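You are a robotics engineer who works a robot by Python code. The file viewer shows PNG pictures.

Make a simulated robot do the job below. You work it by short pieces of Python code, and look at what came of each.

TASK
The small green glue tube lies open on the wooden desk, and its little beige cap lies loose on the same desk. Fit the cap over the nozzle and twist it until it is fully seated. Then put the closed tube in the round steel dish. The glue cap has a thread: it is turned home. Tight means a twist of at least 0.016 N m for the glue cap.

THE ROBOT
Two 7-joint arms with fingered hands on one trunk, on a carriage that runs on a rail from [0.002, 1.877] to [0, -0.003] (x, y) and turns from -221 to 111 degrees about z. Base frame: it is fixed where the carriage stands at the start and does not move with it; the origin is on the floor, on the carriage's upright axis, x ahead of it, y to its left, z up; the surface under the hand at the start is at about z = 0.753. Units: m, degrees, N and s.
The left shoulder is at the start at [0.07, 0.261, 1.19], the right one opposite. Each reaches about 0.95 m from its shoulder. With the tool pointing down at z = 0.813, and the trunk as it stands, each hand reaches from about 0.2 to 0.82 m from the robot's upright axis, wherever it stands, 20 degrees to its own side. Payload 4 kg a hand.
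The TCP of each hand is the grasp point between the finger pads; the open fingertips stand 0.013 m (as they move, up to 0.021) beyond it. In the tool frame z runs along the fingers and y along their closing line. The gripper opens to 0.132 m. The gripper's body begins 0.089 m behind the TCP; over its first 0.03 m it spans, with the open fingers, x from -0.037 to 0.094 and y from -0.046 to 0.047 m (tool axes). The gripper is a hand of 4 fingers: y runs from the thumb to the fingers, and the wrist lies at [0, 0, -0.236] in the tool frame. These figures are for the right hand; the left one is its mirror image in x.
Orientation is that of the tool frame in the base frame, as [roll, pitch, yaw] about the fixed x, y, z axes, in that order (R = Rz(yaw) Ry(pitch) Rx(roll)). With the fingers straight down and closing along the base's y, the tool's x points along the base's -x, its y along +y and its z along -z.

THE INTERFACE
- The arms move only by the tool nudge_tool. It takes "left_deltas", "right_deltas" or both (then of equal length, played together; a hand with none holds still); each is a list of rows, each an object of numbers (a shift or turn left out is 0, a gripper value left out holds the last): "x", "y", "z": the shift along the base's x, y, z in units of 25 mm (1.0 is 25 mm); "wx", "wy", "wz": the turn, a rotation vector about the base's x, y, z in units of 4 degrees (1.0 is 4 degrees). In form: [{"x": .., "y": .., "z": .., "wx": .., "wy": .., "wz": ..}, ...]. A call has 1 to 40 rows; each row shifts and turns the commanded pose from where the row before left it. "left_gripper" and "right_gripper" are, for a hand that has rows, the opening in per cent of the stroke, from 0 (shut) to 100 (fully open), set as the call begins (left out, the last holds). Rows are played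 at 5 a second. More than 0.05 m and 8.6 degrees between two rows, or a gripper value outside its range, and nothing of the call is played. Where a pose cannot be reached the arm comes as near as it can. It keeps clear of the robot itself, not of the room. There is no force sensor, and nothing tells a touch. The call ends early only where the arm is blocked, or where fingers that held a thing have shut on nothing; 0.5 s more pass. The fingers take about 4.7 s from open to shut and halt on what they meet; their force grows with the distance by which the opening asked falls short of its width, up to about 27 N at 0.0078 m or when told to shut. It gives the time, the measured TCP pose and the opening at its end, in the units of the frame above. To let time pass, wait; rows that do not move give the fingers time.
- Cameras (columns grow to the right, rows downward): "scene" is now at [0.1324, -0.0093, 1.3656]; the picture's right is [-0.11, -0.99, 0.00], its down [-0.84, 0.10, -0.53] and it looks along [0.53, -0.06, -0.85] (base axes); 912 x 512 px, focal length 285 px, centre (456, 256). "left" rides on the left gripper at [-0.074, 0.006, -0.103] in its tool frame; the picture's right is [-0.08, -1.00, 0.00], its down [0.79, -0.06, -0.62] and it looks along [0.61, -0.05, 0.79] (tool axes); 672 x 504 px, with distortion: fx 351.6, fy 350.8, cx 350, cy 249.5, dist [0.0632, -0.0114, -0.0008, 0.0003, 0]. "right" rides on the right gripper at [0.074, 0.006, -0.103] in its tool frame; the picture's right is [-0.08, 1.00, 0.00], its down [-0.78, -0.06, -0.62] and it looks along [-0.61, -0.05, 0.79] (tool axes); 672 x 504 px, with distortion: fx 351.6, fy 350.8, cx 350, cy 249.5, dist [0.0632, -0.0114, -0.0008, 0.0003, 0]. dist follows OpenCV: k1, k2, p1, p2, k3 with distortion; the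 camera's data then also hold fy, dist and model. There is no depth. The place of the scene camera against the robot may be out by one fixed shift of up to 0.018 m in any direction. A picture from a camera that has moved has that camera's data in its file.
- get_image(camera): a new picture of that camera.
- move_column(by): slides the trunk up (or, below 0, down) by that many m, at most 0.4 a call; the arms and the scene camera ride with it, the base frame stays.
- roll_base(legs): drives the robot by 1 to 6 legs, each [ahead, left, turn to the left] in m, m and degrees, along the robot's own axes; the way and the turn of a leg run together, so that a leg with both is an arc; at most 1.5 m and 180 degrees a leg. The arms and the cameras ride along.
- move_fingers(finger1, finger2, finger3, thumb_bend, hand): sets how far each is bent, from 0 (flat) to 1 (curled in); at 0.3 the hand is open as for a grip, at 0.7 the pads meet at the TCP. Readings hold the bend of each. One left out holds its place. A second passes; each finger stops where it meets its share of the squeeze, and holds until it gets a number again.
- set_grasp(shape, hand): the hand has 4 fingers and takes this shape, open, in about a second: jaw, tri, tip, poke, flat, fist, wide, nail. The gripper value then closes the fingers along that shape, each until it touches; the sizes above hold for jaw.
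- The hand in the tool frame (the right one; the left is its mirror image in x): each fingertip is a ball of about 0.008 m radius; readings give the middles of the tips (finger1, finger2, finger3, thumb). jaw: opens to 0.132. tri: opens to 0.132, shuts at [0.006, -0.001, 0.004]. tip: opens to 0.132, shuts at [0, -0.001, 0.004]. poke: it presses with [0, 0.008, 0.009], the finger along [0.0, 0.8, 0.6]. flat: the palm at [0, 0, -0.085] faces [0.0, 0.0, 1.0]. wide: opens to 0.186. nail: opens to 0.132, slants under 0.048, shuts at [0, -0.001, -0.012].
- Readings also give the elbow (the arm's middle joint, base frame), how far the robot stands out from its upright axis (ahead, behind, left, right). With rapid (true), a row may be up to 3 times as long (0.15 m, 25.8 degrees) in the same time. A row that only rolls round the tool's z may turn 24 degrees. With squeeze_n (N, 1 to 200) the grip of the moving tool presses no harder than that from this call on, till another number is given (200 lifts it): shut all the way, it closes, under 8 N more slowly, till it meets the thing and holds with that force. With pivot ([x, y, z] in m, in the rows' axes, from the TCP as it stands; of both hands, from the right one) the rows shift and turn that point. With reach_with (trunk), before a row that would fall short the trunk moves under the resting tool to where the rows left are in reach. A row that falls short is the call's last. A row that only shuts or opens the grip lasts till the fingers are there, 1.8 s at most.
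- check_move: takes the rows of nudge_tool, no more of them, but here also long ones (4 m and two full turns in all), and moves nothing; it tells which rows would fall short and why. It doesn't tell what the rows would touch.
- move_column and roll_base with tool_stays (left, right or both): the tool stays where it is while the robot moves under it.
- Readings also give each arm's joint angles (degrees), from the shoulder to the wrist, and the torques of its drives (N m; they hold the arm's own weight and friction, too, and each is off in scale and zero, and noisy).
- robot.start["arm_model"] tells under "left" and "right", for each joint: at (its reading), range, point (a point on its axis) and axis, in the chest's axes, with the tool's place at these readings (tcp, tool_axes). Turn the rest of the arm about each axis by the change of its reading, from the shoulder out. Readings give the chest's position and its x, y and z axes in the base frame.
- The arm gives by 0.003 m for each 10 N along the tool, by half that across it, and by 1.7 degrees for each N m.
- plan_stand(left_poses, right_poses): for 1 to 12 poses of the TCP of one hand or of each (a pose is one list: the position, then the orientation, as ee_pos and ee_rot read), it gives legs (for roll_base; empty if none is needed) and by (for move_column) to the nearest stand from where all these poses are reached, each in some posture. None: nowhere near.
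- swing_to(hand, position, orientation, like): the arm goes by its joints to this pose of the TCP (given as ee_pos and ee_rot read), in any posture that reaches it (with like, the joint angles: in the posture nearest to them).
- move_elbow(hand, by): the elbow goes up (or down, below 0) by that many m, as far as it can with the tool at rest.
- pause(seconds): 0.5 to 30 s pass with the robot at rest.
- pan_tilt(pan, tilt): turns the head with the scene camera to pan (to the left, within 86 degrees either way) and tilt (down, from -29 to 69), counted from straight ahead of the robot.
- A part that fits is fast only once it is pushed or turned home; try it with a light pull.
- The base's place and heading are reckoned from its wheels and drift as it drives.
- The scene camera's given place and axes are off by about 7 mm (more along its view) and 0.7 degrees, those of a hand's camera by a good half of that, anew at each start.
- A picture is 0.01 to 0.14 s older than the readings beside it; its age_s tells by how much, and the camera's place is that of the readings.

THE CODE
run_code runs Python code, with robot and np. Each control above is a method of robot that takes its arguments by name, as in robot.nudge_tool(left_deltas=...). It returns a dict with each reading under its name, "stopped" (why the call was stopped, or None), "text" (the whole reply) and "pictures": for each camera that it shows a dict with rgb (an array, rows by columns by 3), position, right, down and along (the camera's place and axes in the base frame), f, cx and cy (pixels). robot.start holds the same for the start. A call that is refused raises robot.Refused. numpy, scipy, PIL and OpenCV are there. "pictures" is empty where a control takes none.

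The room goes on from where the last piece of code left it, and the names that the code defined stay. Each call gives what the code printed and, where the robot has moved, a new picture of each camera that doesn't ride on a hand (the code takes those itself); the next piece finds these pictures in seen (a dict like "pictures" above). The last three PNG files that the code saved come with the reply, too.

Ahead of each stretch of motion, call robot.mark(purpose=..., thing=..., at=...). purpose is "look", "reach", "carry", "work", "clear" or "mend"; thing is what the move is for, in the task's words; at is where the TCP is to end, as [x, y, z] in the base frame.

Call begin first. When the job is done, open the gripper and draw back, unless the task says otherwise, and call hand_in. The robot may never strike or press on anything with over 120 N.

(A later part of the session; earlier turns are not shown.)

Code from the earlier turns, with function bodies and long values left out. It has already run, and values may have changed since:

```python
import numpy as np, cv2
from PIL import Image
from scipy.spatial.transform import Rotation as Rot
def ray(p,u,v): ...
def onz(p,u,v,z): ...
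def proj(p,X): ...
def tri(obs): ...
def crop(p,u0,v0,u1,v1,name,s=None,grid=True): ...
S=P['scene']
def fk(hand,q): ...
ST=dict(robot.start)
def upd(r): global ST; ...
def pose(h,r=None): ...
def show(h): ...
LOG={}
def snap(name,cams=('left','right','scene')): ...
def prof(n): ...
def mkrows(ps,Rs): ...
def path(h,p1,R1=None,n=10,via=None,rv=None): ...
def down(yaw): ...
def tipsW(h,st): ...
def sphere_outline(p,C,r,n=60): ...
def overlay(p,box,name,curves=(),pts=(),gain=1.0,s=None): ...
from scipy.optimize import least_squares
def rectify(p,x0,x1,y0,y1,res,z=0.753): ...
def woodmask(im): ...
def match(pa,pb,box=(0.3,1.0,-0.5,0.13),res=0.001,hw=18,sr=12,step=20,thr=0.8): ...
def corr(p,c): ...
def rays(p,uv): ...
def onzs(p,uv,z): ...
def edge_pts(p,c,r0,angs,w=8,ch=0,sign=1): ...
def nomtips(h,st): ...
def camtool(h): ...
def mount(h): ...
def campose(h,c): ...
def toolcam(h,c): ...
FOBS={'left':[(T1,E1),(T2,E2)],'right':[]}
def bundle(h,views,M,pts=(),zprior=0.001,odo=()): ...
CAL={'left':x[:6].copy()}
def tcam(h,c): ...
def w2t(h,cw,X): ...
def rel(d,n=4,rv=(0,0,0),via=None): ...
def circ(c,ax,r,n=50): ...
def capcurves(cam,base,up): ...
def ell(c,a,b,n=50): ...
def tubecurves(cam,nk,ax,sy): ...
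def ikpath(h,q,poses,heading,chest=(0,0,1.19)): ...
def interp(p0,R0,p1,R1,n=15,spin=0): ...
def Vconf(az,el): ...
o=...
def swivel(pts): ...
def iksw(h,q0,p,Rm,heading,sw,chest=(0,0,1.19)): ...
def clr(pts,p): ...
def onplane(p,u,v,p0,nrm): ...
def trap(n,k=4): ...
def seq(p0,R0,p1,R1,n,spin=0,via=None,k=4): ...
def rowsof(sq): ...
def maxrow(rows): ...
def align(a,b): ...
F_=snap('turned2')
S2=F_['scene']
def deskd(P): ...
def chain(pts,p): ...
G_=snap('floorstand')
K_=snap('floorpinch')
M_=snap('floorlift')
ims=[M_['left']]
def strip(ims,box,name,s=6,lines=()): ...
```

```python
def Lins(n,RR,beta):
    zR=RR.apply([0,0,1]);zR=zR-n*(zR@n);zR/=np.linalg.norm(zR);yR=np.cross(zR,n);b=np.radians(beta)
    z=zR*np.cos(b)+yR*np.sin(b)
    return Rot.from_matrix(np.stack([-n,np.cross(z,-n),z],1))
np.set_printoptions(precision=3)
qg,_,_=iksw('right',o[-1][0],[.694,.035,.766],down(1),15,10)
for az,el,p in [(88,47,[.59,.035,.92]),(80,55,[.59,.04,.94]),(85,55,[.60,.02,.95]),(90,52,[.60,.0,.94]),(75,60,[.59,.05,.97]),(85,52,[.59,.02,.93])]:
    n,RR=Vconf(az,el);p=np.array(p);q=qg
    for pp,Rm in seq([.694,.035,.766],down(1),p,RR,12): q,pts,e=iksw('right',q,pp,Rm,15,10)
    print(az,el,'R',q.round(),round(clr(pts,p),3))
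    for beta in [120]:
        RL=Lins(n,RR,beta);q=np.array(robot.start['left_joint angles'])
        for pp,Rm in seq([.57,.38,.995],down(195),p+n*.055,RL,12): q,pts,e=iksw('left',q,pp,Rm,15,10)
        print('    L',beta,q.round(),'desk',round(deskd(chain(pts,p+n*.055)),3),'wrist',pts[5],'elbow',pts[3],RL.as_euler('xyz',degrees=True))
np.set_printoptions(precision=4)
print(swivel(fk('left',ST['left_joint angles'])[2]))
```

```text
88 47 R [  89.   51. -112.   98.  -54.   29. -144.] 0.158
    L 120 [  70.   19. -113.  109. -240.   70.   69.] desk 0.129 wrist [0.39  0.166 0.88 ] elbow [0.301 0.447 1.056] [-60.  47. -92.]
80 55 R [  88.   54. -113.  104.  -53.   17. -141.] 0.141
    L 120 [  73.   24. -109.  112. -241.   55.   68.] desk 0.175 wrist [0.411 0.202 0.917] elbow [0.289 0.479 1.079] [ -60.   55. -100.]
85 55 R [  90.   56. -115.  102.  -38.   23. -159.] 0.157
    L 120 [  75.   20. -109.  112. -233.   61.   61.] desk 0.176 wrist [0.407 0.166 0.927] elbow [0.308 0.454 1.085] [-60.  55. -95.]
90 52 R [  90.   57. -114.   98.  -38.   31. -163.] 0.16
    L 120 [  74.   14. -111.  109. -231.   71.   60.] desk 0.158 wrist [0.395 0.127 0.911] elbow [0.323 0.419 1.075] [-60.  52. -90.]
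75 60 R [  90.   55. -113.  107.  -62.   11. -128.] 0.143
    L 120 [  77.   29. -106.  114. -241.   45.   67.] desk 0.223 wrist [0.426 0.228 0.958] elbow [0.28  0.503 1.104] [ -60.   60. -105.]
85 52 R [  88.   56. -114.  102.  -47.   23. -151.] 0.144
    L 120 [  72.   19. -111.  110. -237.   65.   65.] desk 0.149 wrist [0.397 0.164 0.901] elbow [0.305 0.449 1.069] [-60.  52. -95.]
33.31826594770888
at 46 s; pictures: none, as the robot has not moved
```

```python
robot.mark(purpose='mend',thing='beige cap',at=[0.58,0.07,0.81])
r=upd(robot.move_column(by=0.4));show('left')
N_=snap('colup');ims=[LOG['hold1']['left'],N_['left']]
def capheld(p):
    im=p['rgb'][222:240,354:372].astype(float).mean((0,1));t=np.array(ST['left_fingertips']);return im[0]/im[2]>1.6,im,t[1,1]-t[3,1]
print(capheld(N_['left']))
if capheld(N_['left'])[0]:
    sq=seq([.5845,.4386,.42],down(70.5),[.58,.07,.81],down(100),24,via=[.585,.44,.93],k=6)
    rl=rowsof(sq);rr=rel([0,0,.08],24);print(maxrow(rl))
    c=robot.check_move(left_deltas=rl,right_deltas=rr);print(c['text'])
    if c['text'].startswith('every'):
        r=upd(robot.nudge_tool(left_deltas=rl,right_deltas=rr));show('left');show('right')
        O_=snap('overdesk');ims.append(O_['left']);print(capheld(O_['left']))
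        print(swivel(fk('left',ST['left_joint angles'])[2]),swivel(fk('right',ST['right_joint angles'])[2]))
strip(ims,(325,205,395,300),'a.png',lines=(217.5,282))
```

```text
left t 51.2 stopped None [0.5859, 0.4383, 0.4201] [180.0, 0.0, 70.6] open 0.0026 
 q [39.3, 40.0, -107.2, 44.9, -83.7, 27.4, -146.5] tau [13.63, 5.7, 3.26, 0.56, 0.25, 0.09, 0.06] elbow [0.519, 0.5835, 0.9478] 
 tips [[-0.0228, 0.0946, -0.0051], [0.0002, 0.0073, -0.0113], [0.0236, 0.0909, -0.0025], [0.0003, -0.013, -0.0135]] [0.09, 0.75, 0.14, 0.89]
(np.True_, array([129.5617, 100.7068,  55.0309]), np.float64(0.0203))
(np.float64(42.218734463025704), np.float64(1.5979166666666842))
every row is in reach
left fingertips at the last pose, as now bent (base frame): [[0.677, 0.064, 0.816], [0.588, 0.071, 0.822], [0.666, 0.108, 0.814], [0.568, 0.068, 0.824]]
right fingertips at the last pose, as now bent (base frame): [[0.142, -0.131, 1.048], [0.158, -0.147, 1.048], [0.174, -0.163, 1.048], [0.052, -0.252, 1.049]]
left t 56.5 stopped None [0.5814, 0.0705, 0.8103] [180.0, 0.2, 99.9] open 0.0011 
 q [81.5, 22.2, -99.7, 56.8, -89.7, 74.8, -89.6] tau [23.29, -1.41, 8.33, 0.03, 0.8, 0.11, -0.05] elbow [0.5592, 0.3913, 1.1328] 
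 tips [[-0.0228, 0.0946, -0.0051], [0.0002, 0.0073, -0.0113], [0.0226, 0.0894, -0.003], [-0.0003, -0.0128, -0.0128]] [0.09, 0.75, 0.15, 0.89]
right t 56.5 stopped None [0.1053, -0.1995, 1.0527] [179.9, -0.1, 134.6] open 0.1319 
 q [114.9, 61.1, -108.5, 95.4, -78.0, 92.4, 122.6] tau [16.39, -4.57, 9.56, -1.69, 0.9, -0.02, 0.15] elbow [-0.2221, -0.1616, 1.271] 
 tips [[0.0225, 0.0739, 0.005], [-0.0006, 0.0739, 0.0055], [-0.0226, 0.0734, 0.0049], [-0.0002, -0.0758, 0.0043]] [0.3, 0.3, 0.3, 0.3]
(np.True_, array([157.1728, 122.7531,  66.6944]), np.float64(0.0201))
6.8101194887575 4.981028507307901
at 56 s; pictures: scene, a.png
```

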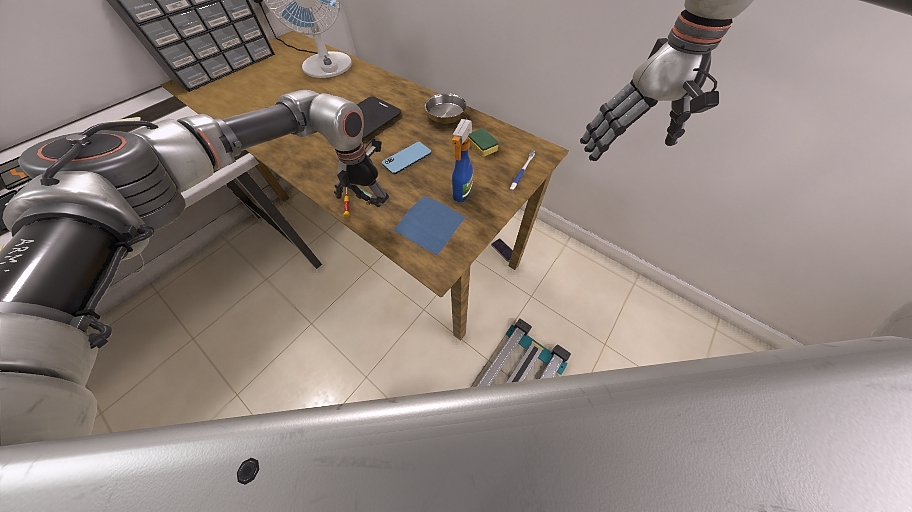

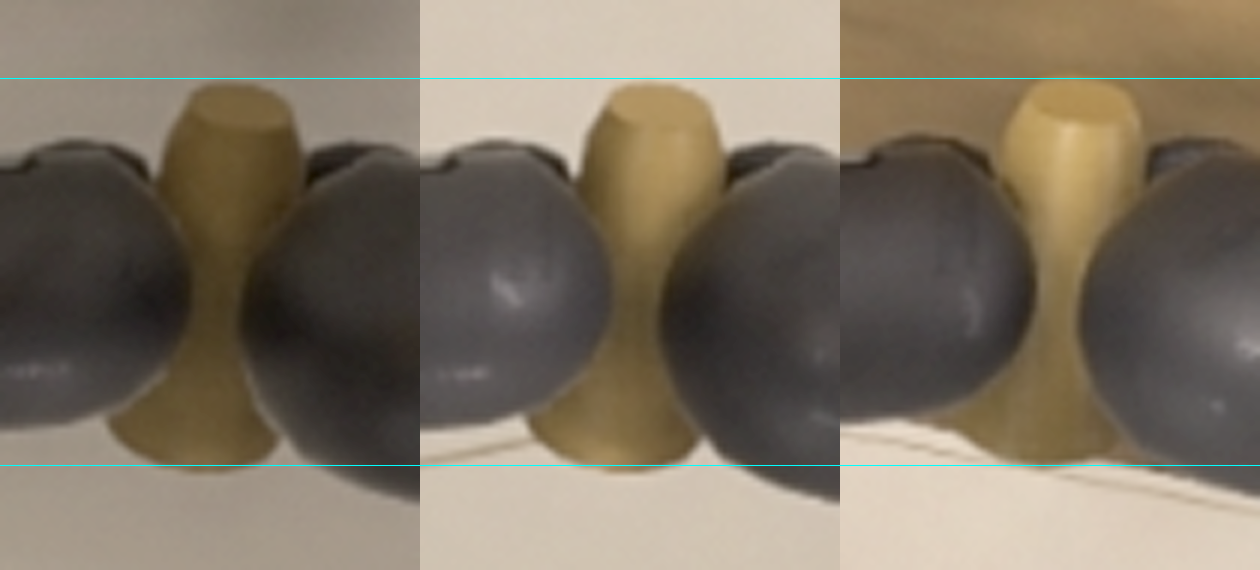

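```python
print('bottle top',tri([(S,512,217),(O_['scene'],464,125),(S2,585,234)]))
robot.mark(purpose='reach',thing='green glue tube',at=[0.694,0.035,0.766])
try:
    r=upd(robot.roll_base(legs=[[0.117,-0.428,60.4]],tool_stays='left'));print(r['text'])
except robot.Refused as e: print('refused',e)
Q_=snap('back');print(capheld(Q_['left']))
strip([N_['left'],O_['left'],Q_['left']],(325,205,395,300),'a.png',lines=(217.5,282))
```

```text
bottle top (array([ 0.4356, -0.1414,  0.9878]), [0.0009612109466588275, 0.0033057756440920826, 0.003201972297638529])
t: 65.9
left_ee_pos: [0.5813, 0.0724, 0.8105]
left_ee_rot: [179.9, -0.2, 100.1]
left_opening: 0.0011
left_shape: nail
left_bend: [0.09, 0.75, 0.14, 0.89]
left_fingertips: [[-0.0228, 0.0946, -0.0051], [0.0002, 0.0073, -0.0113], [0.0226, 0.0894, -0.003], [-0.0003, -0.0128, -0.0128]]
left_joint angles: [81.3, -4.8, -101.7, 51.8, -90.3, 76.3, -127.7]
left_joint torques: [22.42, -2.06, 7.77, 0.57, 0.84, 0.08, 0.06]
left_elbow: [0.3632, 0.3135, 1.1261]
right_ee_pos: [0.5972, -0.2111, 1.0517]
right_ee_rot: [-180.0, 0.0, -164.6]
right_opening: 0.1319
right_shape: jaw
right_bend: [0.3, 0.3, 0.3, 0.3]
right_fingertips: [[0.0225, 0.0739, 0.005], [-0.0006, 0.0739, 0.0055], [-0.0226, 0.0734, 0.0049], [-0.0002, -0.0758, 0.0043]]
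right_joint angles: [115.1, 61.1, -108.4, 95.3, -77.9, 92.7, 122.6]
right_joint torques: [18.01, -4.39, 9.29, -2.56, 0.96, -0.08, 0.1]
right_elbow: [0.4037, -0.4767, 1.2663]
trunk travel left (down, up): [-0.666, 0.274]
robot x, y, heading: [0.0021, 0.0084, 15.5]
stands out: [0.683, 0.219, 2.04, 0.649]
chest position: [-0.0002, 0.0046, 1.1874]
chest axes: [[0.9646, 0.2637, 0.0002], [-0.2637, 0.9646, 0.0004], [-0.0001, -0.0004, 1.0]]
head pan, tilt: [-6.5, 57.9]
cut short: leg 1
(np.True_, array([139.108 , 108.3241,  58.4722]), np.float64(0.0201))
at 66 s; pictures: scene, a.png
```

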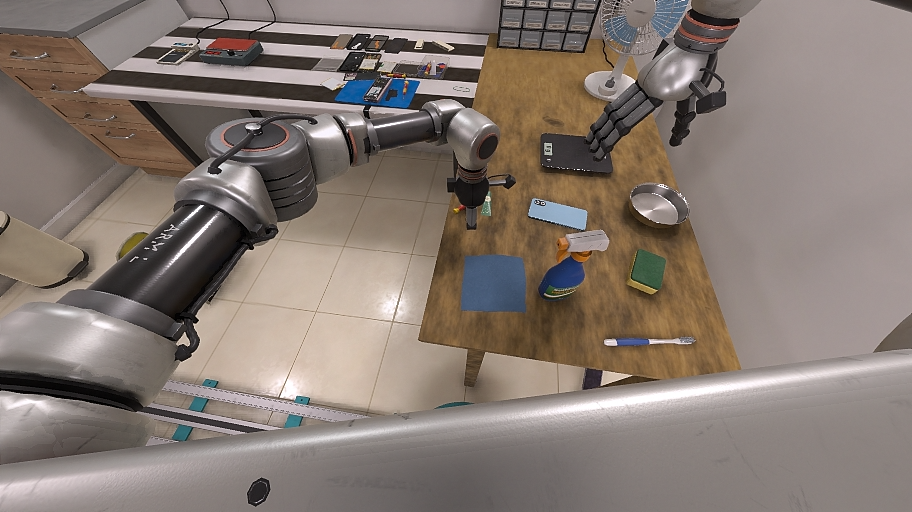

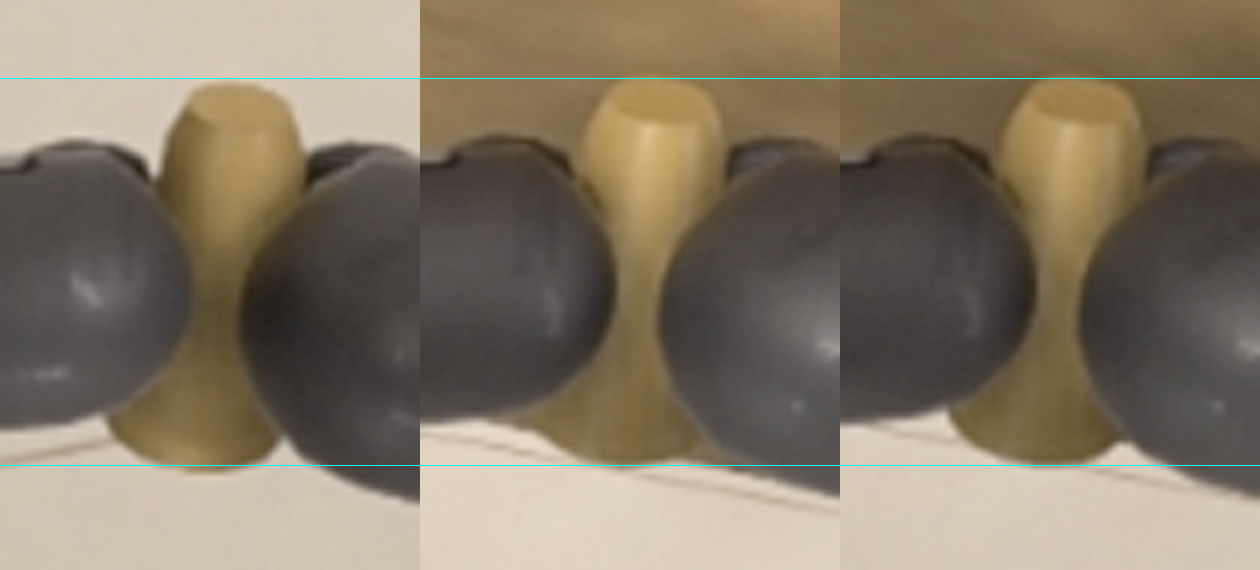

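```python
BT=np.array([[0.42,-0.10,0.99],[0.436,-0.141,0.99],[0.447,-0.18,0.99]])
HD=15.3;CH=np.array([0,0.0046,1.189]);RC=Rot.from_euler('z',HD,degrees=True)
def fkw(h,q):
    t,Rm,pts=fk(h,q);return RC.apply(t)+CH,RC*Rot.from_matrix(Rm),RC.apply(pts)+CH
np.set_printoptions(precision=3)
for sw in [5,12,20]:
    q,pts,e=iksw('right',qg,[.694,.035,.766],down(1),HD,sw,CH);print('grasp',sw,q.round(),pts[3],round(clr(pts,[.694,.035,.766]),3))
for az,el,p in [(85,52,[.59,.02,.93]),(85,52,[.61,.03,.92]),(82,52,[.61,.04,.92])]:
  n,RR=Vconf(az,el);p=np.array(p)
  for sw in [5,12,18]:
    q=qg
    for pp,Rm in seq([.694,.035,.766],down(1),p,RR,12): q,pts,e=iksw('right',q,pp,Rm,HD,sw,CH)
    print(az,el,sw,'R',q.round(),round(clr(pts,p),3))
N,RR=Vconf(85,52);PA=np.array([.605,.03,.92]);RLi=Lins(N,RR,120)
pLs=np.array([.51,.125,1.01])
qs,pts,e=iksw('left',[72,19,-111,110,-57,-65,-115],pLs,RLi,HD,10,CH);print('standby',qs.round(),e,pts[[3,5]])
q0=np.array(ST['left_joint angles'])
nrow=26
sqR=seq([.5972,-.2111,1.0517],down(195.4),[.694,.035,.85],down(1.2),nrow,spin=-165.8,via=[.70,-.10,1.0])
sqC=seq([.5813,.0724,.8105],down(100),pLs,RLi,nrow)
for k,a in enumerate(trap(nrow)):
    p,Rm,pts=fkw('left',q0+(qs-q0)*a)
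    if k%2==0: print(k,p,Rm.as_euler('xyz',degrees=True).round(),'cart',sqC[k][0],'R',sqR[k][0])
print(robot.check_move(left_deltas=rowsof(sqC),right_deltas=rowsof(sqR))['text'],maxrow(rowsof(sqC)),maxrow(rowsof(sqR)))
np.set_printoptions(precision=4)
```

```text
grasp 5 [ 77.  18. -98.  47. -91.  73. -45.] [ 0.5   -0.215  1.101] 0.125
grasp 12 [  80.   17. -107.   47.  -83.   69.  -45.] [ 0.503 -0.211  1.118] 0.138
grasp 20 [  84.   16. -118.   48.  -74.   65.  -46.] [ 0.506 -0.204  1.136] 0.154
85 52 5 R [  81.   57. -103.  101.  -56.   28. -145.] 0.146
85 52 12 R [  91.   56. -118.  103.  -43.   22. -154.] 0.149
85 52 18 R [  99.   54. -130.  105.  -28.   17. -167.] 0.15
85 52 5 R [  80.   54. -103.   96.  -52.   28. -149.] 0.151
85 52 12 R [  89.   53. -117.   98.  -39.   22. -159.] 0.155
85 52 18 R [  96.   52. -128.  101.  -24.   18. -171.] 0.159
82 52 5 R [  80.   54. -103.   97.  -58.   26. -141.] 0.144
82 52 12 R [  89.   52. -117.   99.  -45.   20. -150.] 0.148
82 52 18 R [  96.   51. -128.  102.  -28.   14. -164.] 0.152
standby [  73.   33. -122.  110.  -73.  -65.  -98.] 3.6464178792460114e-07 [[0.25  0.529 1.08 ]
 [0.314 0.236 0.937]]
0 [0.58  0.072 0.811] [-180.   -0.  100.] cart [0.581 0.072 0.81 ] R [ 0.597 -0.211  1.052]
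2 [0.584 0.066 0.806] [178.   3. 100.] cart [0.579 0.074 0.816] R [ 0.603 -0.204  1.049]
4 [0.591 0.05  0.798] [175.  11. 101.] cart [0.574 0.078 0.83 ] R [ 0.616 -0.189  1.04 ]
6 [0.595 0.029 0.795] [172.  21. 102.] cart [0.568 0.082 0.848] R [ 0.632 -0.168  1.029]
8 [0.595 0.012 0.8  ] [170.  31. 104.] cart [0.562 0.087 0.866] R [ 0.646 -0.148  1.015]
10 [ 0.59  -0.002  0.812] [170.  42. 106.] cart [0.555 0.092 0.884] R [ 0.658 -0.126  1.001]
12 [ 0.583 -0.011  0.832] [171.  53. 110.] cart [0.549 0.096 0.901] R [ 0.668 -0.105  0.984]
14 [ 0.574 -0.011  0.857] [176.  64. 119.] cart [0.542 0.101 0.919] R [ 0.677 -0.083  0.966]
16 [ 0.563 -0.004  0.886] [-168.   74.  138.] cart [0.536 0.106 0.937] R [ 0.684 -0.061  0.947]
18 [0.552 0.013 0.917] [-124.   78. -175.] cart [0.53  0.11  0.955] R [ 0.689 -0.038  0.926]
20 [0.54  0.04  0.949] [ -81.   73. -128.] cart [0.523 0.115 0.972] R [ 0.692 -0.015  0.903]
22 [0.527 0.076 0.98 ] [ -66.   64. -107.] cart [0.517 0.12  0.99 ] R [0.694 0.009 0.879]
24 [0.515 0.109 1.001] [-61.  56. -98.] cart [0.512 0.123 1.004] R [0.694 0.027 0.859]
26 [0.51  0.125 1.01 ] [-60.  52. -95.] cart [0.51  0.125 1.01 ] R [0.694 0.035 0.85 ]
every row is in reach
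left fingertips at the last pose, as now bent (base frame): [[0.559, 0.201, 0.977], [0.504, 0.135, 1.004], [0.556, 0.17, 0.943], [0.492, 0.123, 1.014]]
right fingertips at the last pose, as now bent (base frame): [[0.72, -0.038, 0.846], [0.697, -0.038, 0.846], [0.674, -0.039, 0.846], [0.695, 0.111, 0.847]] (np.float64(9.725810030377298), np.float64(5.721814739026649)) (np.float64(17.040063162859433), np.float64(7.387128712871312))
at 66 s; pictures: scene
```

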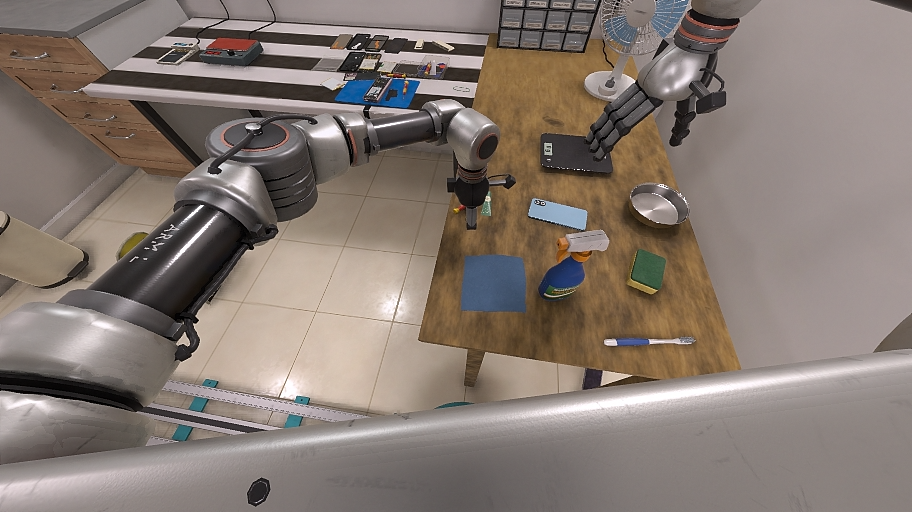

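```python
def hybrid(h,q0,q1,ps,sw0,sw1,ss):
    q0=np.array(q0,float);out=[];q4=q0[:4].copy();qq=[]
    for p,a in zip(ps,ss):
        w=q0[4:]+(q1[4:]-q0[4:])*a
        def f(x):
            t,_,pts=fkw(h,np.r_[x,w]);return np.r_[t-p,(swivel(pts)-(sw0+(sw1-sw0)*a))*.001]
        q4=least_squares(f,q4).x;out.append((p,fkw(h,np.r_[q4,w])[1]));qq.append(np.r_[q4,w])
    return out,np.array(qq)
sw0=swivel(fk('left',q0)[2])
sqL,qq=hybrid('left',q0,qs,[s[0] for s in sqC],sw0,10,trap(nrow))
rl,rr=rowsof(sqL),rowsof(sqR);print(maxrow(rl))
c=robot.check_move(left_deltas=rl,right_deltas=rr);print(c['text'])
if c['text'].startswith('every') and maxrow(rl)[1]<8.5:
    robot.mark(purpose='reach',thing='green glue tube',at=[0.694,0.035,0.766])
    r=upd(robot.nudge_tool(left_deltas=rl,right_deltas=rr,right_gripper=25));show('left');show('right')
    U_=snap('overtube');print(capheld(U_['left']),swivel(fk('left',ST['left_joint angles'])[2]),swivel(fk('right',ST['right_joint angles'])[2]))
    strip([O_['left'],Q_['left'],U_['left']],(325,205,395,300),'a.png',lines=(217.5,282))
    Image.fromarray(U_['right']['rgb']).save('r.png')
    overlay(U_['right'],(240,70,460,310),'b.png',gain=1.4)
```

```text
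(np.float64(9.725810030377298), np.float64(6.1791342843553245))
every row is in reach
left fingertips at the last pose, as now bent (base frame): [[0.559, 0.202, 0.977], [0.504, 0.135, 1.004], [0.556, 0.17, 0.944], [0.492, 0.123, 1.014]]
right fingertips at the last pose, as now bent (base frame): [[0.72, -0.038, 0.846], [0.697, -0.038, 0.846], [0.674, -0.039, 0.846], [0.695, 0.111, 0.847]]
left t 71.6 stopped None [0.5108, 0.1257, 1.0101] [-59.9, 52.0, -95.1] open 0.0015 
 q [16.0, 27.2, -45.6, 110.3, -114.5, -9.1, -91.9] tau [11.66, 0.09, 5.37, 7.44, 0.5, -0.52, 0.06] elbow [0.0714, 0.4508, 0.867] 
 tips [[-0.0225, 0.0912, -0.0027], [0.0002, 0.0073, -0.0113], [0.0236, 0.0911, -0.0036], [-0.0003, -0.0128, -0.0128]] [0.12, 0.75, 0.13, 0.89]
right t 71.6 stopped None [0.6958, 0.0355, 0.8518] [-179.9, 0.1, 0.9] open 0.0324 
 q [86.6, 20.2, -103.3, 53.9, -83.8, 76.6, -42.3] tau [25.7, 1.06, 7.42, -1.56, 0.76, 0.03, 0.08] elbow [0.5107, -0.2327, 1.1603] 
 tips [[0.0227, 0.0244, 0.0055], [-0.0002, 0.0241, 0.0047], [-0.0232, 0.0243, 0.0058], [-0.0001, -0.0261, 0.0042]] [0.6, 0.6, 0.6, 0.6]
(np.True_, array([112.7593,  87.8611,  48.6883]), np.float64(0.0201)) -50.492224609360726 9.594914353914433
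at 72 s; pictures: scene, a.png, r.png, b.png
```

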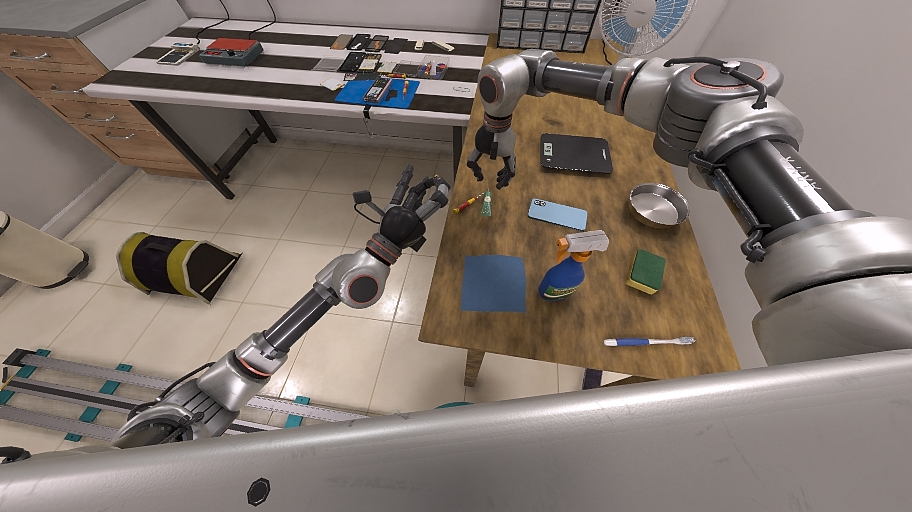

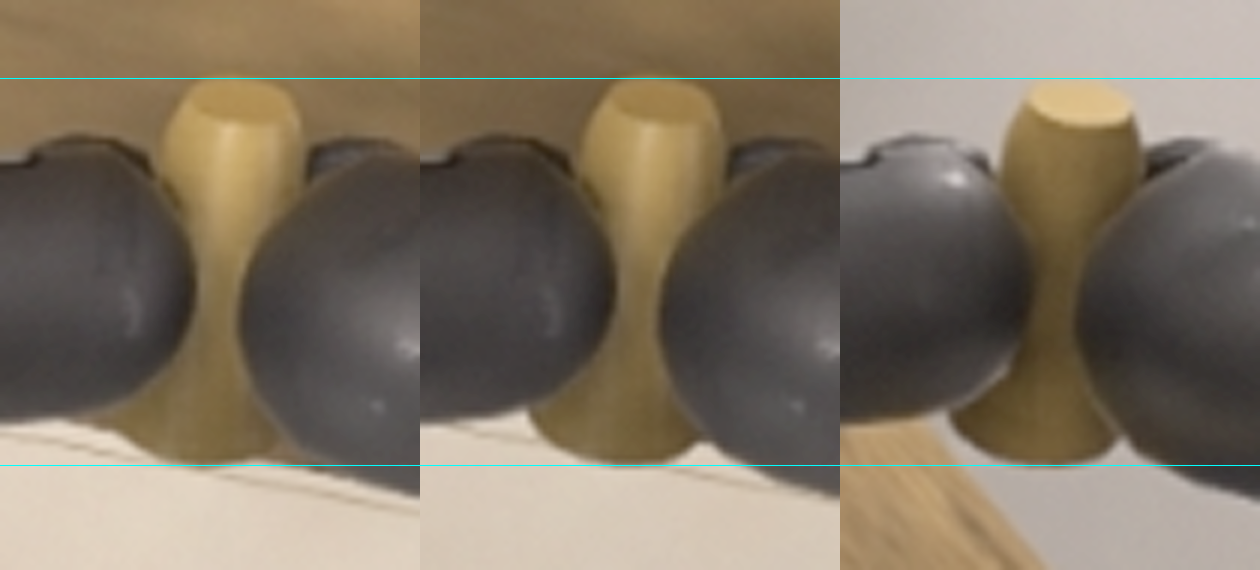

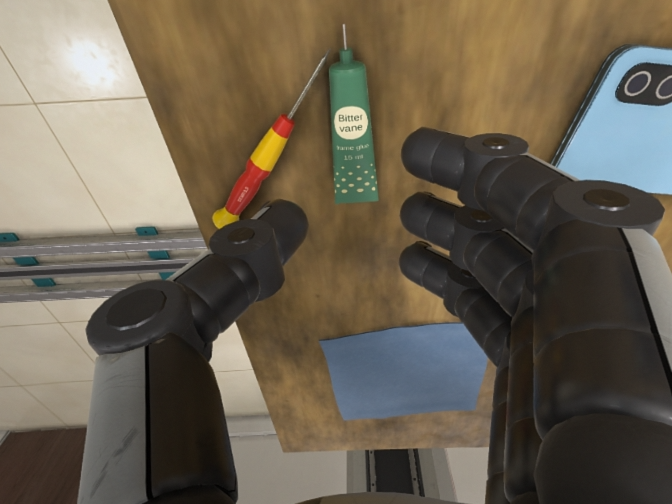

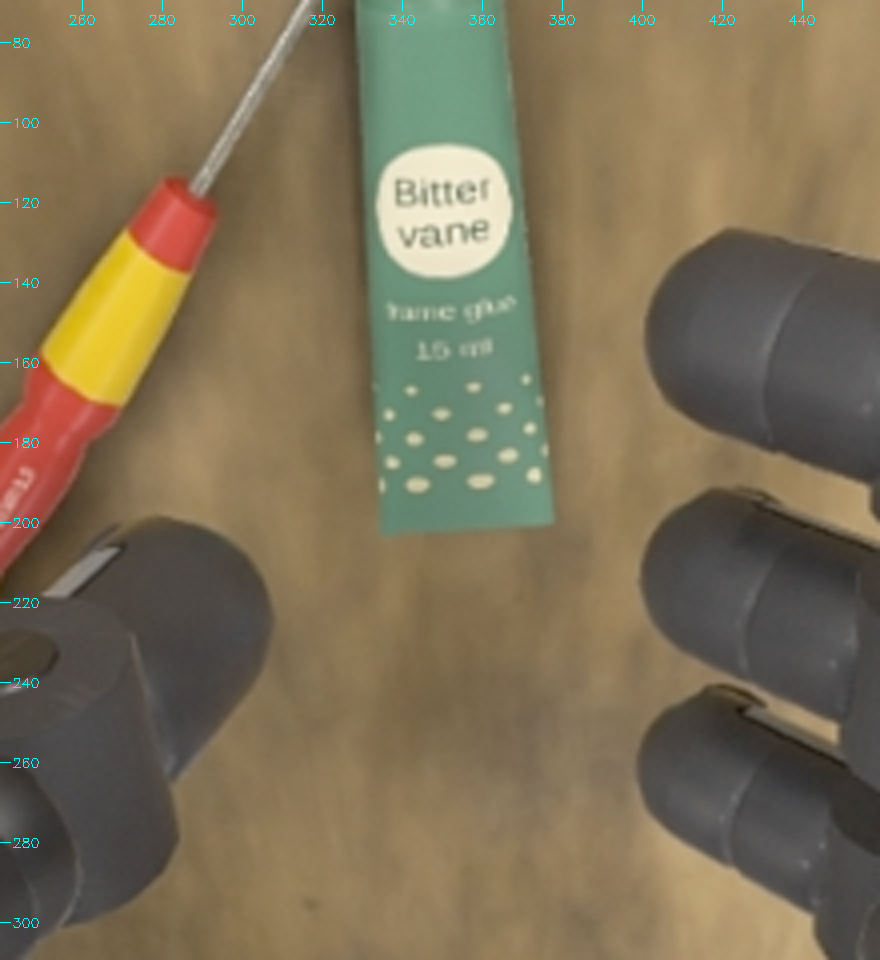

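```python
R0=LOG['start']['right'];R1=F_['right'];R2=Q_['right'];R3=U_['right'];RG=G_['right']
TR3=toolcam('right',R3);TRG=toolcam('right',RG)
T3=nomtips('right',U_['st']);TG=nomtips('right',G_['st'])
E3=[];EG=[]
for k,(an,rr_) in enumerate([(range(135,250,8),.0079)]*3+[(range(-85,25,8),.0094)]):
    c=proj(TR3,T3[k])[0]+[4,-7];r0=rr_/np.linalg.norm(T3[k]-TR3['position'])*360
    E3.append(edge_pts(TR3,c,r0,list(an),w=7))
for k,(an,rr_) in enumerate([(range(170,255,8),.0079)]*3+[(range(-85,8,8),.0094)]):
    c=proj(TRG,TG[k])[0]+[4,-7];r0=rr_/np.linalg.norm(TG[k]-TRG['position'])*450
    EG.append(edge_pts(TRG,c,r0,list(an),w=9))
overlay(TR3,(240,110,460,310),'a.png',pts=np.vstack(E3),gain=1.4)
overlay(TRG,(100,90,640,310),'b.png',pts=np.vstack(EG),gain=1.4,s=3)
overlay(R3,(270,10,400,140),'c.png',gain=1.3)
```

```text
at 72 s; pictures: a.png, b.png, c.png
```

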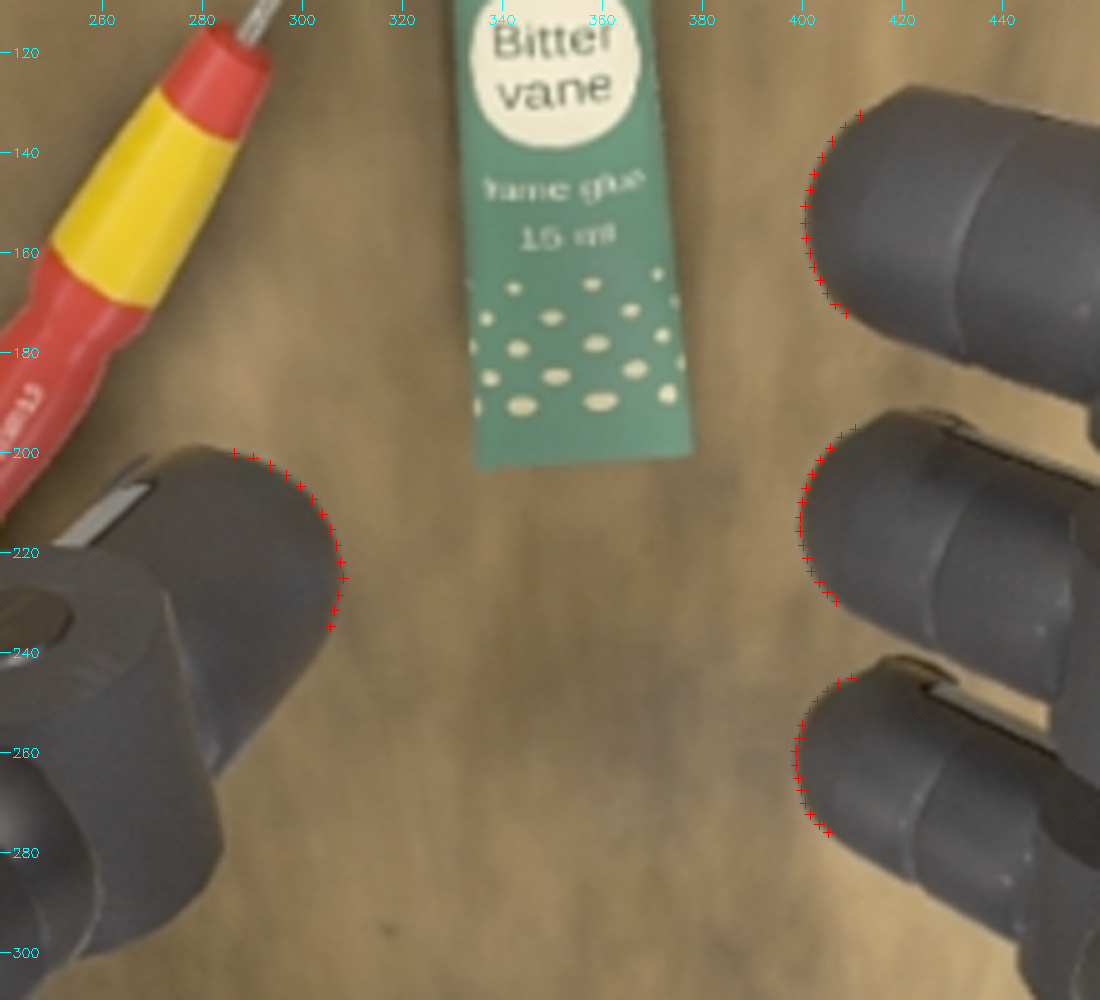

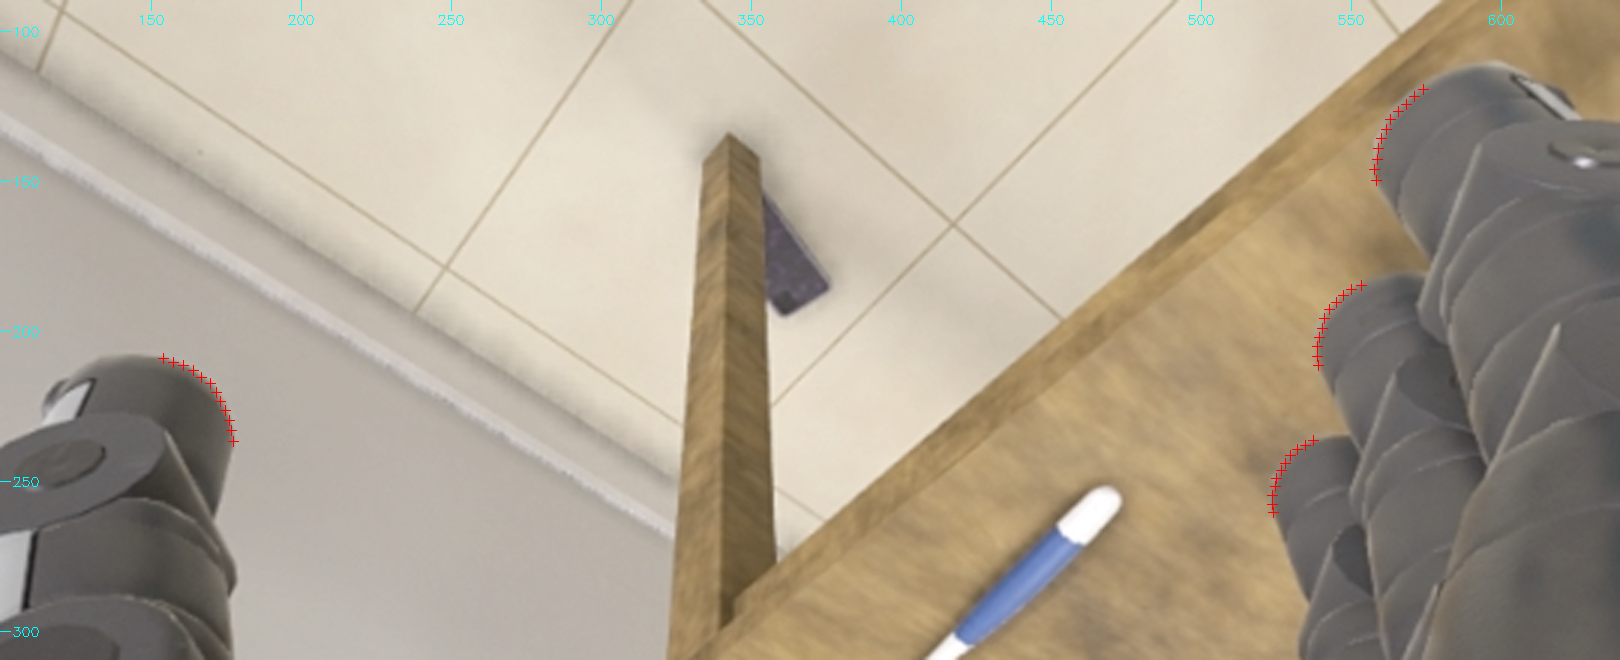

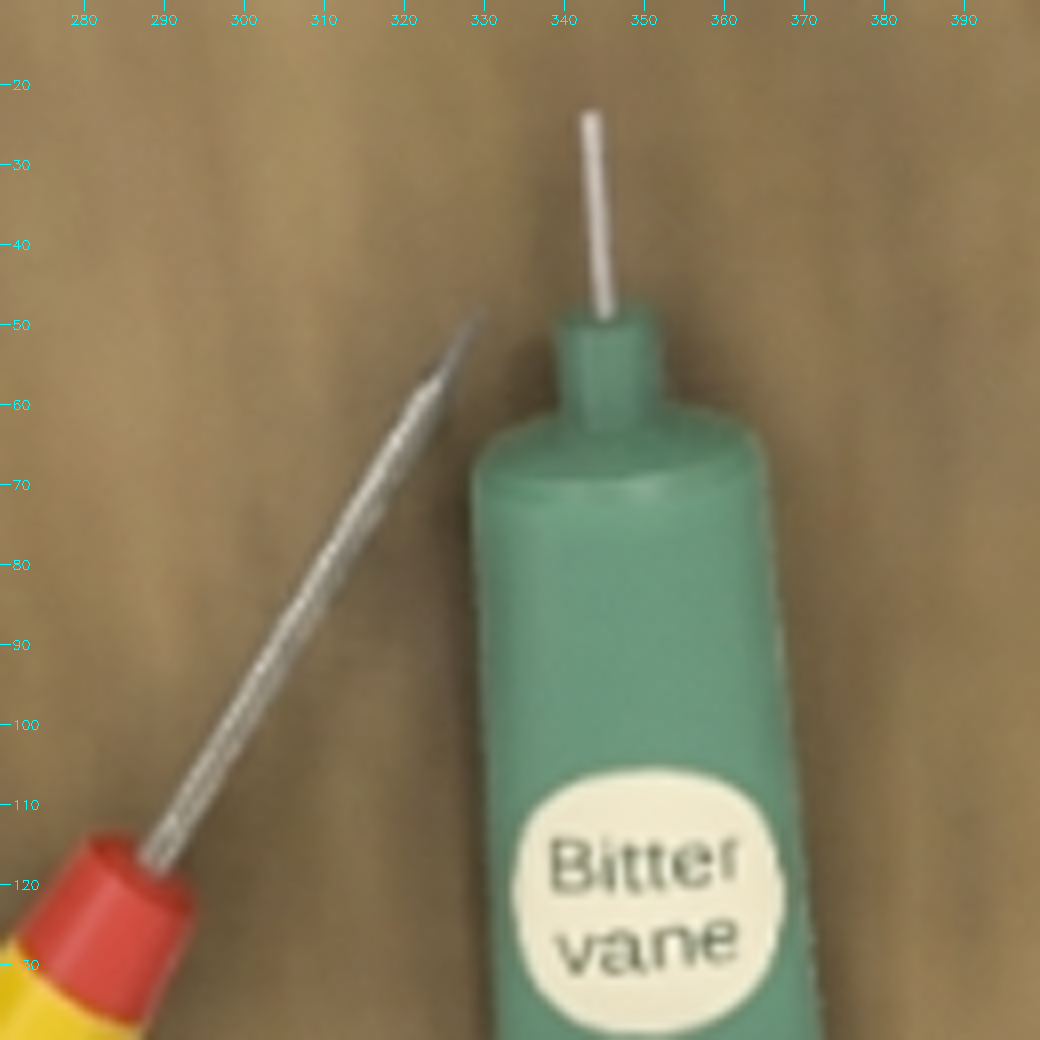

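```python
FOBS['right']=[(T3,E3),(TG,EG)]
VR=[R0,R1,R2,R3]
MR={(i,j):match(VR[i],VR[j],sr=20,step=24) for i,j in [(0,1),(1,2),(0,2),(1,3),(2,3)]}
print({k:len(v) for k,v in MR.items()})
xR,csR=bundle('right',VR,MR,odo=(0,1));CAL['right']=xR[:6].copy()
print(xR[9:33].reshape(-1,6)*1e3)
zt=.753+xR[6];c3=csR[3]
feat=dict(tip=(343.2,23.3,.009),neck=(345.2,49.3,.008),tailL=(334.9,203.2,.0008),tailR=(378,200.3,.0008),sdtip=(329.8,48,.0015),sdfront=(288.5,118,.0055),sdmid=(259,164,.007),sdend=(225,216,.008))
FT={}
for k,(u,v,h) in feat.items():
    X=onz(c3,u,v,zt+h);FT[k]=w2t('right',c3,X);print(k,X,FT[k])
tl=(FT['tailL']+FT['tailR'])/2;a=FT['tip']-tl;print(np.linalg.norm(a),np.degrees(np.arctan2(a[1],a[0])),np.linalg.norm(FT['tailL']-FT['tailR']))
print('table in tool z',w2t('right',c3,[.695,.035,zt]))
```

```text
{(0, 1): 51, (1, 2): 141, (0, 2): 49, (1, 3): 0, (2, 3): 3}
shift [-2.6095  3.074   1.9994] rot [-0.1363  0.4763  0.0651] dz 0.11931172230285797 dr [-0.6743 -0.8077] sd [0.3971 0.3504 0.4306 2.3058 2.0294 1.6021 0.8504] rms 0.3057794453450833
[[ 0.0514  0.3255  0.2927 -0.5483 -0.8745  0.4213]
 [ 0.758  -0.3158 -0.1797  0.504   1.1383 -0.2682]
 [ 0.0715 -0.0855 -0.1977  0.2873  0.1861  0.0558]
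 [ 0.1327 -0.2992  0.03    0.3776  0.1457 -0.1871]]
tip [0.7463 0.0361 0.7621] [ 0.0509 -0.0002  0.0881]
neck [0.7361 0.0359 0.7611] [ 0.0407 -0.0002  0.0891]
tailL [0.6485 0.0484 0.7539] [-0.0467 -0.0142  0.0968]
tailR [0.6489 0.0203 0.7539] [-0.0467  0.0139  0.0968]
sdtip [0.736  0.0434 0.7546] [ 0.0407 -0.0078  0.0957]
sdfront [0.7056 0.0685 0.7586] [ 0.0107 -0.0334  0.0918]
sdmid [0.681  0.0898 0.7601] [-0.0135 -0.0551  0.0905]
sdend [0.6474 0.119  0.7611] [-0.0467 -0.0848  0.0896]
0.09796300073273485 -0.046984341071746795 0.028149872268876247
table in tool z [-0.0004 -0.      0.0974]
at 72 s; pictures: none, as the robot has not moved
```

```python
Sq=Q_['scene'];e=np.array(Q_['st']['left_elbow'])
overlay(Sq,(150,90,400,260),'a.png',curves=[proj(Sq,circ(e+[0,0,dz],[0,0,1],.055)) for dz in [-.08,0,.06]])
Su=U_['scene'];e=np.array(U_['st']['right_elbow'])
overlay(Su,(560,30,810,200),'b.png',curves=[proj(Su,circ(e+[0,0,dz],[0,0,1],.055)) for dz in [-.08,0,.06]])
```

```text
at 72 s; pictures: a.png, b.png
```

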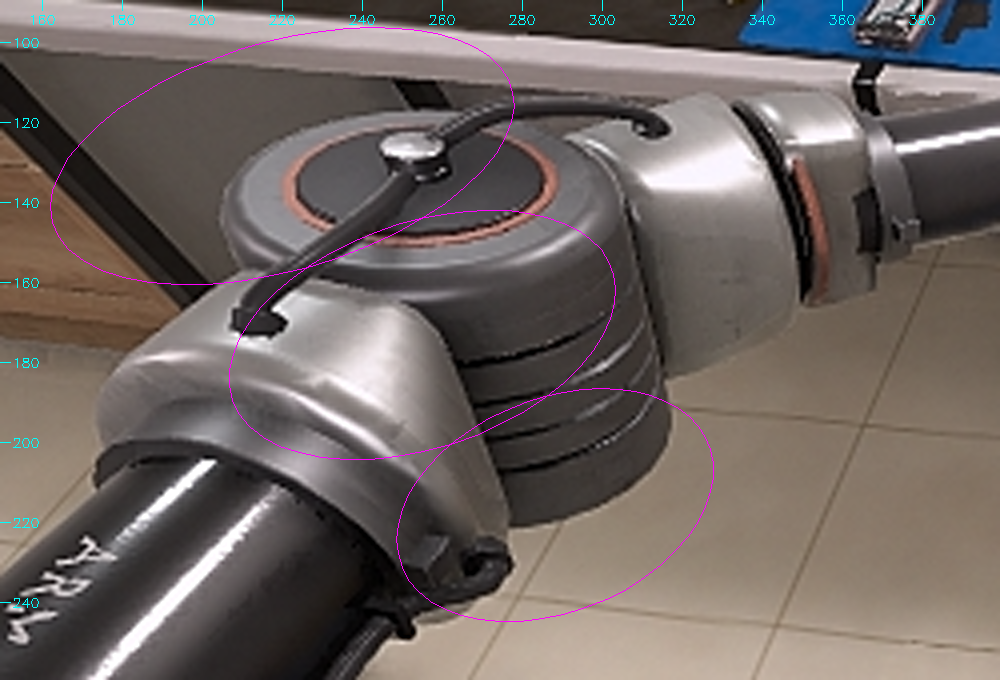

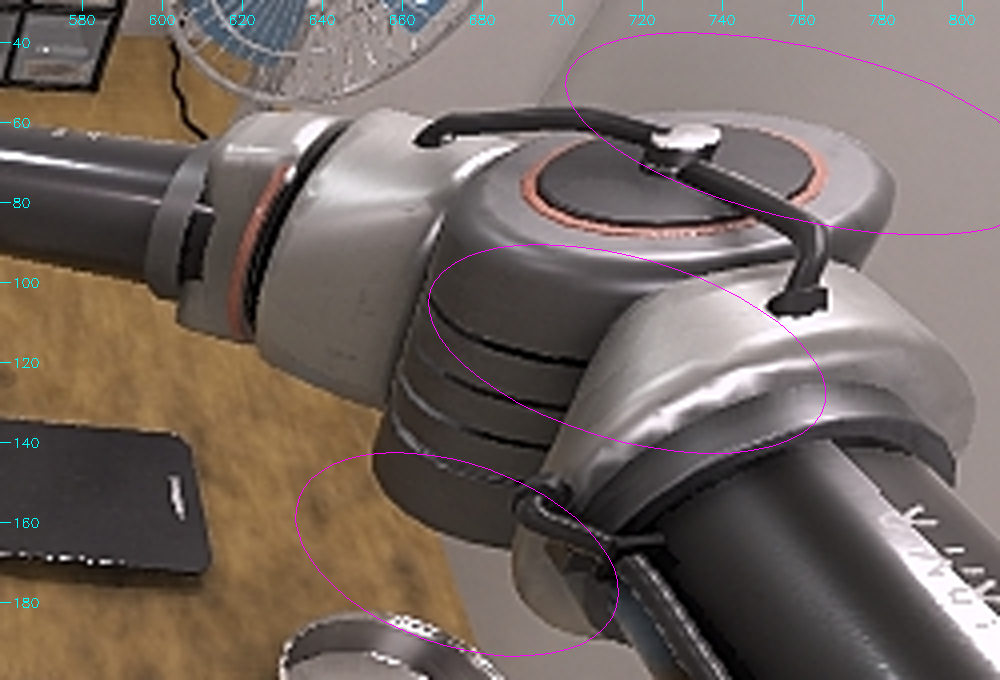

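```python
robot.mark(purpose='reach',thing='green glue tube',at=[0.694,0.035,0.766])
d=down(1).apply([-0.001,0.0,0.0846])
r=upd(robot.nudge_tool(right_deltas=rel(d,10),right_gripper=22.3));show('right')
V_=snap('attube');print(capheld(V_['left']),campose('right',V_['right'])[0])
overlay(V_['right'],(230,60,480,330),'b.png',gain=1.4)
```

```text
right t 73.9 stopped None [0.695, 0.0359, 0.7669] [-179.8, 0.0, 0.8] open 0.0295 
 q [79.1, 17.1, -104.1, 46.9, -85.6, 70.2, -45.3] tau [24.34, 0.98, 6.44, -0.57, 0.51, 0.04, 0.16] elbow [0.5037, -0.2141, 1.1154] 
 tips [[0.0225, 0.0228, 0.0054], [0.0001, 0.023, 0.0047], [-0.0228, 0.0219, 0.0053], [0.0008, -0.0237, 0.0037]] [0.61, 0.61, 0.61, 0.62]
(np.True_, array([104.3117,  81.2716,  45.0123]), np.float64(0.0201)) [0.6961 0.037  0.7687]
at 74 s; pictures: scene, b.png
```

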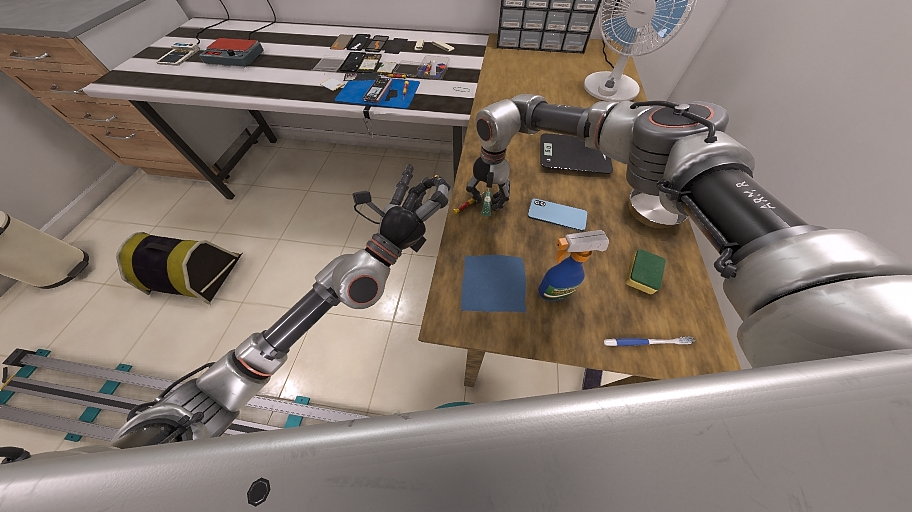

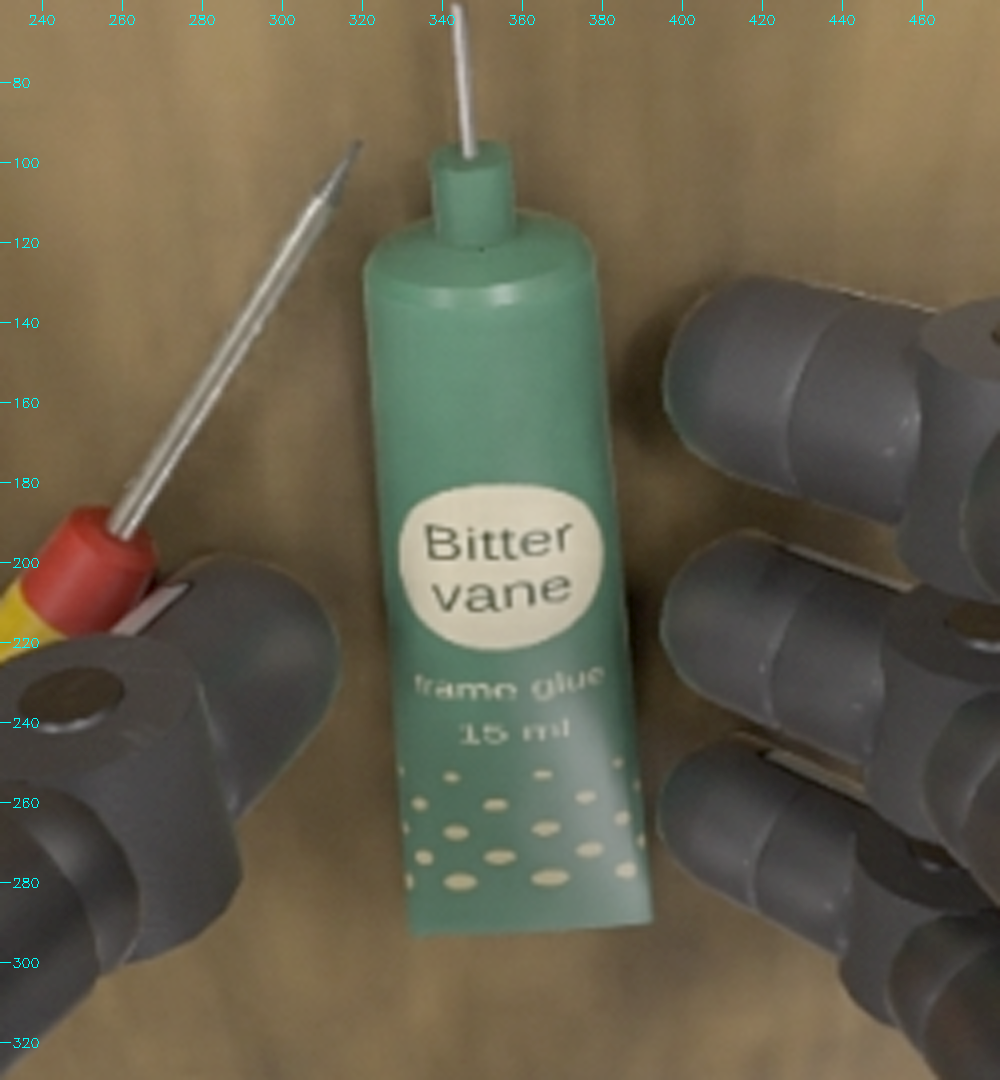

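```python
tr=tcam('right',V_['right'])
obs=np.array([(343.6,60.5),(347,98.3),(331.8,293.7),(392.8,289.8)]);X=np.array([FT[k] for k in ['tip','neck','tailL','tailR']])
s=least_squares(lambda t:(proj(tr,X+t)-obs).ravel(),[0,0,-.085]);print(s.x,s.fun,'table z',.0974+s.x[2]);print(X+s.x)
print(onplane(tr,259,191,[0,0,.0918+s.x[2]],[0,0,1])-s.x-FT['sdfront'])
```

```text
[ 0.0005  0.0009 -0.0831] [ 0.2371 -0.6303  0.0211  0.7377  0.074  -0.2955 -0.5119  0.2132] table z 0.014253434955517938
[[ 0.0514  0.0006  0.0049]
 [ 0.0412  0.0007  0.006 ]
 [-0.0462 -0.0134  0.0137]
 [-0.0462  0.0148  0.0136]]
[ 0.0008 -0.0004 -0.    ]
at 74 s; pictures: none, as the robot has not moved
```

```python
r=upd(robot.nudge_tool(right_deltas=[dict(z=-0.08,y=-0.03)]+[{}]*7,right_gripper=0,squeeze_n=7));show('right')
W_=snap('tubegrip');print(capheld(W_['left']),campose('right',W_['right'])[0]);show('left')
overlay(W_['right'],(230,50,480,330),'b.png',gain=1.4)
```

```text
right t 75.5 stopped None [0.6957, 0.0369, 0.7674] [-179.7, 0.1, 0.9] open 0.0158 
 q [79.0, 17.2, -104.0, 47.0, -85.5, 70.0, -45.4] tau [21.45, 1.87, 4.25, -1.66, -0.09, 0.41, 0.18] elbow [0.5034, -0.2133, 1.1129] 
 tips [[0.0225, 0.0146, 0.0052], [0.0003, 0.0163, 0.0046], [-0.0226, 0.0145, 0.005], [-0.0006, -0.018, 0.0031]] [0.66, 0.65, 0.66, 0.65]
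(np.True_, array([106.7191,  83.1975,  46.1204]), np.float64(0.0201)) [0.6956 0.0371 0.7687]
left t 75.5 stopped None [0.5088, 0.1261, 1.0111] [-59.9, 52.0, -95.0] open 0.0015 
 q [16.0, 27.2, -45.7, 110.3, -114.5, -9.1, -91.9] tau [11.92, -0.3, 5.27, 6.87, 0.61, -0.44, 0.0] elbow [0.0714, 0.4508, 0.867] 
 tips [[-0.0225, 0.0912, -0.0027], [0.0002, 0.0073, -0.0113], [0.0236, 0.0911, -0.0036], [-0.0003, -0.0128, -0.0128]] [0.12, 0.75, 0.13, 0.89]
at 76 s; pictures: scene, b.png
```

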